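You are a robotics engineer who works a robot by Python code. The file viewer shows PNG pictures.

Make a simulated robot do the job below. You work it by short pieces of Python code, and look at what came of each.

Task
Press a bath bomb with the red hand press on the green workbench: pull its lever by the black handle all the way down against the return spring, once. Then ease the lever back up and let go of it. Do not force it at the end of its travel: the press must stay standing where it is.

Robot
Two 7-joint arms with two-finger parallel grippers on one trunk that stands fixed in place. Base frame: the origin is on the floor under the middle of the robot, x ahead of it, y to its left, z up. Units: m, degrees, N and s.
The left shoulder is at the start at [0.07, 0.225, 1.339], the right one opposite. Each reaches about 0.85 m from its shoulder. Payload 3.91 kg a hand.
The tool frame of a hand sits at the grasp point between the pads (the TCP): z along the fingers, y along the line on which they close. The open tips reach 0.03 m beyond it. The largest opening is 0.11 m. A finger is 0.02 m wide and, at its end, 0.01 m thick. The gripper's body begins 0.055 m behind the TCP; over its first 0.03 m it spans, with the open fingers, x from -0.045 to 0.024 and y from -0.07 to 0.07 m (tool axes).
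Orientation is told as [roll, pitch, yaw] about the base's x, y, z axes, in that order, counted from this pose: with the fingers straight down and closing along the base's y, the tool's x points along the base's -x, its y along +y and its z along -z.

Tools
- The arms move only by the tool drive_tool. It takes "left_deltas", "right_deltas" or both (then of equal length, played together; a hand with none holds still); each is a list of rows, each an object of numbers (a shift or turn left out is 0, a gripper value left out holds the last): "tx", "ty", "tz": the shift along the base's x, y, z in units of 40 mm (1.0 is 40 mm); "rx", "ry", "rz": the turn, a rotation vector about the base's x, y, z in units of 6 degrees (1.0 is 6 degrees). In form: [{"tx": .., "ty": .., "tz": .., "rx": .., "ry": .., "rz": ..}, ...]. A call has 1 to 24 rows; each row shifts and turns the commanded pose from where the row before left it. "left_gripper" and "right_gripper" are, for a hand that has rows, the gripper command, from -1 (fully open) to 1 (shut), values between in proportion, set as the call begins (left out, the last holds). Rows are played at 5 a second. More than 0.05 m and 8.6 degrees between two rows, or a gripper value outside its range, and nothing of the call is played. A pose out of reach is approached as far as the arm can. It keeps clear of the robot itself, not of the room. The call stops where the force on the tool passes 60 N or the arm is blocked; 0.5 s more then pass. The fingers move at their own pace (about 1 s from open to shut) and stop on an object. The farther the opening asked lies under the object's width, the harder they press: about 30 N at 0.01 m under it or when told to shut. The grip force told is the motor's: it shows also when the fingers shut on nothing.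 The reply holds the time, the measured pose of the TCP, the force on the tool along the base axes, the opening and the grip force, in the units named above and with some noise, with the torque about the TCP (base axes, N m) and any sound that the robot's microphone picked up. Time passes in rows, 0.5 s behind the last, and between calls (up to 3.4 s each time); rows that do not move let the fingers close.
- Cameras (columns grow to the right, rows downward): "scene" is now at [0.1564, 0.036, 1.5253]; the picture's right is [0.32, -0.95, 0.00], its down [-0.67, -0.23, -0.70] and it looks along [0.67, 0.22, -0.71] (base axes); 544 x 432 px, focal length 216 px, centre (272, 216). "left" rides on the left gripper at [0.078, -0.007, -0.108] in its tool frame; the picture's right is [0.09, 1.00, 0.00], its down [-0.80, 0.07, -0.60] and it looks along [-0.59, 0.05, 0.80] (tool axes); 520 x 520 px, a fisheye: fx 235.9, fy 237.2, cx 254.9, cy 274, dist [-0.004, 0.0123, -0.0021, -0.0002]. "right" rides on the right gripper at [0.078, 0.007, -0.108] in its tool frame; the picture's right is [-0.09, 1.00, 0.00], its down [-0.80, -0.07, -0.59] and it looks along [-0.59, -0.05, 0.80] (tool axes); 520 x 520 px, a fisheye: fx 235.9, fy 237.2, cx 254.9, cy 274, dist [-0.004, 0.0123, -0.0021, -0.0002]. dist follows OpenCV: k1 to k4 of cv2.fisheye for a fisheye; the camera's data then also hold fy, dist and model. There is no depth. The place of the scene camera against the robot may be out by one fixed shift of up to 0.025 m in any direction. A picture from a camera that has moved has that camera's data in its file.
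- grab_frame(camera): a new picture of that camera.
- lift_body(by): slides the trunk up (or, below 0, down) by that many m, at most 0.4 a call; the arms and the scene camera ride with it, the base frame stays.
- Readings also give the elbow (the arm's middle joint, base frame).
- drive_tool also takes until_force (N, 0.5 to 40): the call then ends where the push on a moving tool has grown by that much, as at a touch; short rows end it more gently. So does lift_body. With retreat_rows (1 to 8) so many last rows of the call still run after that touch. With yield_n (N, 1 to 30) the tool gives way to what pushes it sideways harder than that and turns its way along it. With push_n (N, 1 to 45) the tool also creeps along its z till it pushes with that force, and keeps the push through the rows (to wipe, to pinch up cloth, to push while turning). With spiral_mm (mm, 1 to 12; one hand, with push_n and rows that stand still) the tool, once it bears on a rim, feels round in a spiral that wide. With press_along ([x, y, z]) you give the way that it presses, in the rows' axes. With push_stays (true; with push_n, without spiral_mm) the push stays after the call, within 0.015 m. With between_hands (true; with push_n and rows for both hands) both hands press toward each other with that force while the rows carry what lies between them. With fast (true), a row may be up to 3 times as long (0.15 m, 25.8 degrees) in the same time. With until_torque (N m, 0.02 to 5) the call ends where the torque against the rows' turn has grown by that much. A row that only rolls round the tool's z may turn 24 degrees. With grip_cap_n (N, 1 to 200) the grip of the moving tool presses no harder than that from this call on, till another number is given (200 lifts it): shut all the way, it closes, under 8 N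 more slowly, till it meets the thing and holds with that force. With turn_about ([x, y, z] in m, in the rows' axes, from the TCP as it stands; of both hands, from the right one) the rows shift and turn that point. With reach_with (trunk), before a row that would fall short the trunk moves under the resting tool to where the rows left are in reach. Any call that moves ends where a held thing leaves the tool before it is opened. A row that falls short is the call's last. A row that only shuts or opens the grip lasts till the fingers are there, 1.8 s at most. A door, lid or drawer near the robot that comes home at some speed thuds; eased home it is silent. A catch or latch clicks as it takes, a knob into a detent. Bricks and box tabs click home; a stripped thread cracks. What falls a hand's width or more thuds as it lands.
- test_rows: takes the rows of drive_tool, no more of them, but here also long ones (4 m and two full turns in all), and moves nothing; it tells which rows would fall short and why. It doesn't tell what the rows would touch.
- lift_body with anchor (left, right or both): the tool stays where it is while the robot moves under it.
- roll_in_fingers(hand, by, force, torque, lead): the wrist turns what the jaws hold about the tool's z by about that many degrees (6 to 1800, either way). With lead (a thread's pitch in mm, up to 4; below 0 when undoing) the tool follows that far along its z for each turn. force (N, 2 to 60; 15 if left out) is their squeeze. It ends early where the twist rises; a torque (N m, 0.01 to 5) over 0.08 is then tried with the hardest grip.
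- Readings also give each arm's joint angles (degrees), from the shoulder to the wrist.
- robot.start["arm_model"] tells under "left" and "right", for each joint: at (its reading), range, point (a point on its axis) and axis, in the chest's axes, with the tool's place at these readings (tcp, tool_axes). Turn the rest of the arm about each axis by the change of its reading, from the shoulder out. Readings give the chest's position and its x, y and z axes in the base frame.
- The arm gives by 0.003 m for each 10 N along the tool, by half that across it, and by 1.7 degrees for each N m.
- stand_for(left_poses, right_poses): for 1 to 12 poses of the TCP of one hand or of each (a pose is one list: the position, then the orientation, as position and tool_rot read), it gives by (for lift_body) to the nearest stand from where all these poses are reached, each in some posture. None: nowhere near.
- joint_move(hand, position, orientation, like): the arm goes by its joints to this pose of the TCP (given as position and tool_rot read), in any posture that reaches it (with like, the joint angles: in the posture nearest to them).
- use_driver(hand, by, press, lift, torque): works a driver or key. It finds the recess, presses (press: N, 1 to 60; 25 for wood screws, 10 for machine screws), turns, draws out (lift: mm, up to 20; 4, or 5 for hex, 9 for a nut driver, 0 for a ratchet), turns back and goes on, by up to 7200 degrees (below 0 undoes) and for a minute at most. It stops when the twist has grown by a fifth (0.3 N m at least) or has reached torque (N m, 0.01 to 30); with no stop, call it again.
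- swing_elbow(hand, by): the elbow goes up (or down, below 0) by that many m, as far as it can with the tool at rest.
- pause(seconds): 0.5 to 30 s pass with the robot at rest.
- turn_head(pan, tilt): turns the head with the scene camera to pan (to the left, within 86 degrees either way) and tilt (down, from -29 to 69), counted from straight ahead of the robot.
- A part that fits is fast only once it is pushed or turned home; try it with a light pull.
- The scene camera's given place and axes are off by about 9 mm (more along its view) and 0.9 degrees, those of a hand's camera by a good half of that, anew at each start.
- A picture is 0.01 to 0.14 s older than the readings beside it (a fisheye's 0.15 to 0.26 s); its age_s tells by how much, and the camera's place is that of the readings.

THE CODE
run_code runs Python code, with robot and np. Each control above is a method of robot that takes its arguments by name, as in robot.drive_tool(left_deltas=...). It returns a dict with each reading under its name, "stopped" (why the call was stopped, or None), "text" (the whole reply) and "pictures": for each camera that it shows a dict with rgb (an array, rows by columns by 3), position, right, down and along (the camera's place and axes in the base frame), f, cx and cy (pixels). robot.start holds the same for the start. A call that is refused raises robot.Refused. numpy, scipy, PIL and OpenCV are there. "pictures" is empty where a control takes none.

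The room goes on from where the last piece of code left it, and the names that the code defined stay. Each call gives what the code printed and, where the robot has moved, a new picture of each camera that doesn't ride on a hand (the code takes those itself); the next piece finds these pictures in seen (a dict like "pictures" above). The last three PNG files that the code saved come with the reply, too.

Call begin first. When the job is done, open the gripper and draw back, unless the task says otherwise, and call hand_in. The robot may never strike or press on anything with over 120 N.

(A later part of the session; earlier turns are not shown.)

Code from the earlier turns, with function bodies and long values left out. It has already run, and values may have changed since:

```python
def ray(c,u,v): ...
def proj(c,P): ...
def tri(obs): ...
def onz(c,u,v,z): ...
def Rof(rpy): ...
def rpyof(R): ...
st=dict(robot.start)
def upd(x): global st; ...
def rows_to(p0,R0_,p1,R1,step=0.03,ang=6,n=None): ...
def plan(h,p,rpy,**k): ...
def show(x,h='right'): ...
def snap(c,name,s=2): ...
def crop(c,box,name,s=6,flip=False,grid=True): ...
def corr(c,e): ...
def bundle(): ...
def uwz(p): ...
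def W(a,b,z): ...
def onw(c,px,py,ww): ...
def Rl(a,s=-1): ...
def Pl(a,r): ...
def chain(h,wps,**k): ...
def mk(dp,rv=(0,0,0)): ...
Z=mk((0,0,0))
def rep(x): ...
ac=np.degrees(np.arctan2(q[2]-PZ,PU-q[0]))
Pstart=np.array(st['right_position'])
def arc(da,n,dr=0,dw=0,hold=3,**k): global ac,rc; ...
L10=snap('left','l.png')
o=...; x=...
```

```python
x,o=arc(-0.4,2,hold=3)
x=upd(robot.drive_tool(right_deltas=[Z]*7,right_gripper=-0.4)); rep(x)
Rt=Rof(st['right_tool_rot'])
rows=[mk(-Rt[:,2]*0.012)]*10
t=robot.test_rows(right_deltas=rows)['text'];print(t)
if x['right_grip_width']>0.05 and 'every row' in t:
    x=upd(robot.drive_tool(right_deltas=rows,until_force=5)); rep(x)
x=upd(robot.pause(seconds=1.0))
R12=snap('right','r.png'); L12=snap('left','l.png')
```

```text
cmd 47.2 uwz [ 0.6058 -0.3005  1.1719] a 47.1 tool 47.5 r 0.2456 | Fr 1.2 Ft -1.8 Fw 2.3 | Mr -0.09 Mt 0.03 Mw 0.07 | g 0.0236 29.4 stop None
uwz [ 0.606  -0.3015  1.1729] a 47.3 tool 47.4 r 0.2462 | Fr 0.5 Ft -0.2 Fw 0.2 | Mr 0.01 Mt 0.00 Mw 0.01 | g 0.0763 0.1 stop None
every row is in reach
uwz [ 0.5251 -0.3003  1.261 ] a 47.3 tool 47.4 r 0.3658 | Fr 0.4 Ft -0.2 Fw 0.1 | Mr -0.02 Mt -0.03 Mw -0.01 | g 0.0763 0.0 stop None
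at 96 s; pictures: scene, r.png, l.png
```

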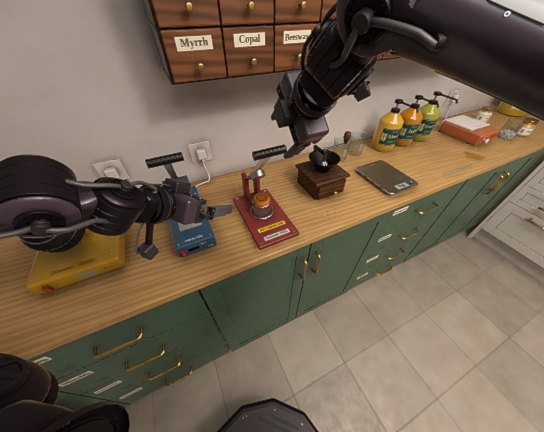

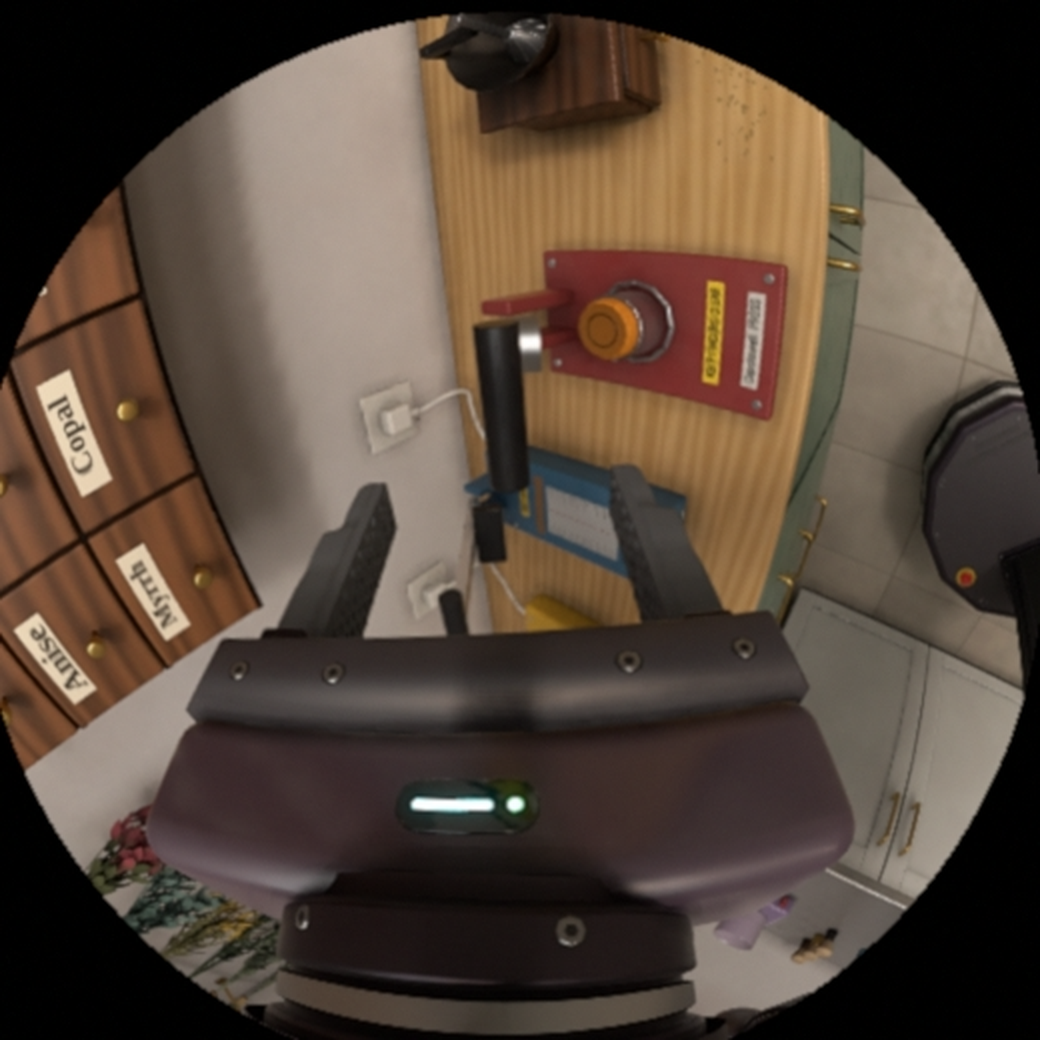

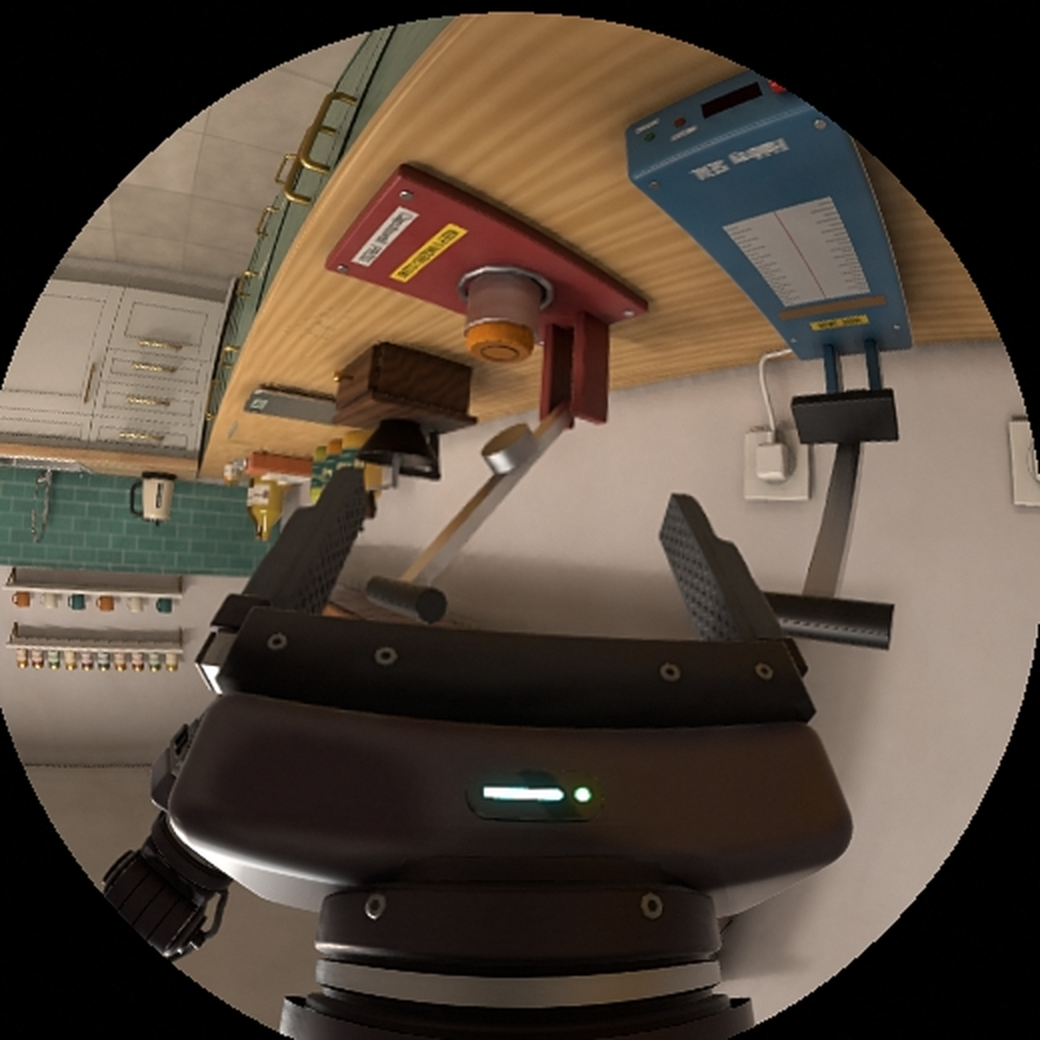

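```python
rows=[mk(np.array([-0.06,-0.14,0.0])/8)]*8
t=robot.test_rows(right_deltas=rows)['text'];print(t)
if 'every row' in t:
    x=upd(robot.drive_tool(right_deltas=rows,right_gripper=-1)); show(x)
rows=plan('left',[0.35,0.32,1.22],[0,-12,-3],step=0.02,ang=5)
t=robot.test_rows(left_deltas=rows)['text'];print(t)
if 'every row' in t:
    x=upd(robot.drive_tool(left_deltas=rows)); show(x,'left')
x=upd(robot.pause(seconds=1.0))
S9=snap('scene','a.png',2)
```

```text
every row is in reach
stopped None
  position [0.5216, 0.0214, 1.2593]
  tool_rot [-43.0, 0.4, 134.9]
  ft_force [0.2, -0.1, -0.6]
  moment [0.02, 0.0, 0.0]
  grip_width 0.1096
  gripper_force 0.1
  joint angles [111.3, 32.1, -78.4, 104.8, -70.3, 0.3, 34.0]
  elbow [0.3163, -0.3671, 1.3636]
every row is in reach
stopped None
  position [0.3505, 0.3208, 1.2208]
  tool_rot [-0.2, -12.1, -2.8]
  ft_force [-0.5, 0.3, 0.6]
  moment [-0.01, 0.05, -0.01]
  grip_width 0.1103
  gripper_force 0.0
  joint angles [21.1, 133.2, 8.2, 132.3, -68.2, 42.7, 137.9]
  elbow [0.0149, 0.4435, 1.4661]
at 102 s; pictures: scene, a.png
```

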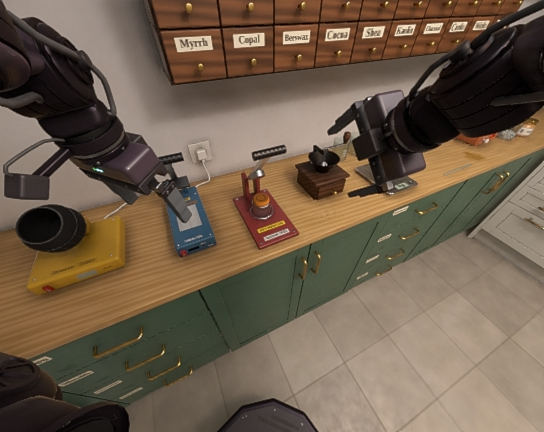

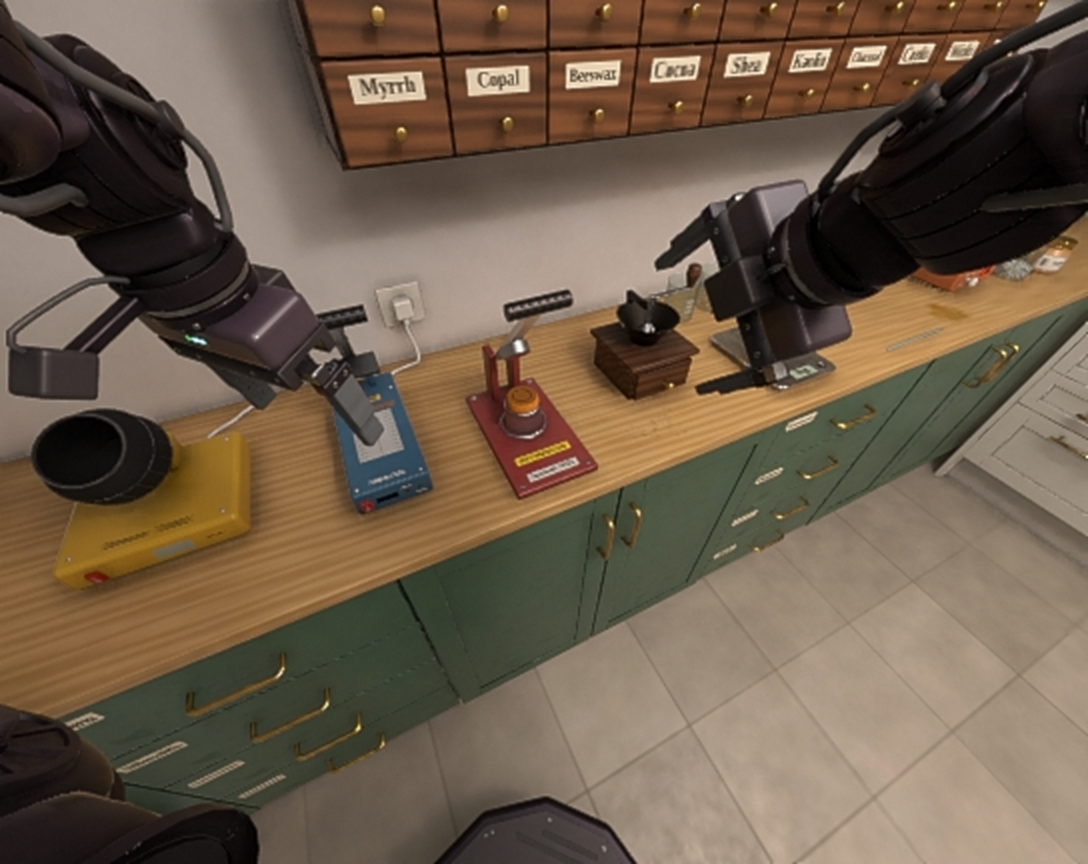

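Request:
hand_in()

```text
Handed in.
```

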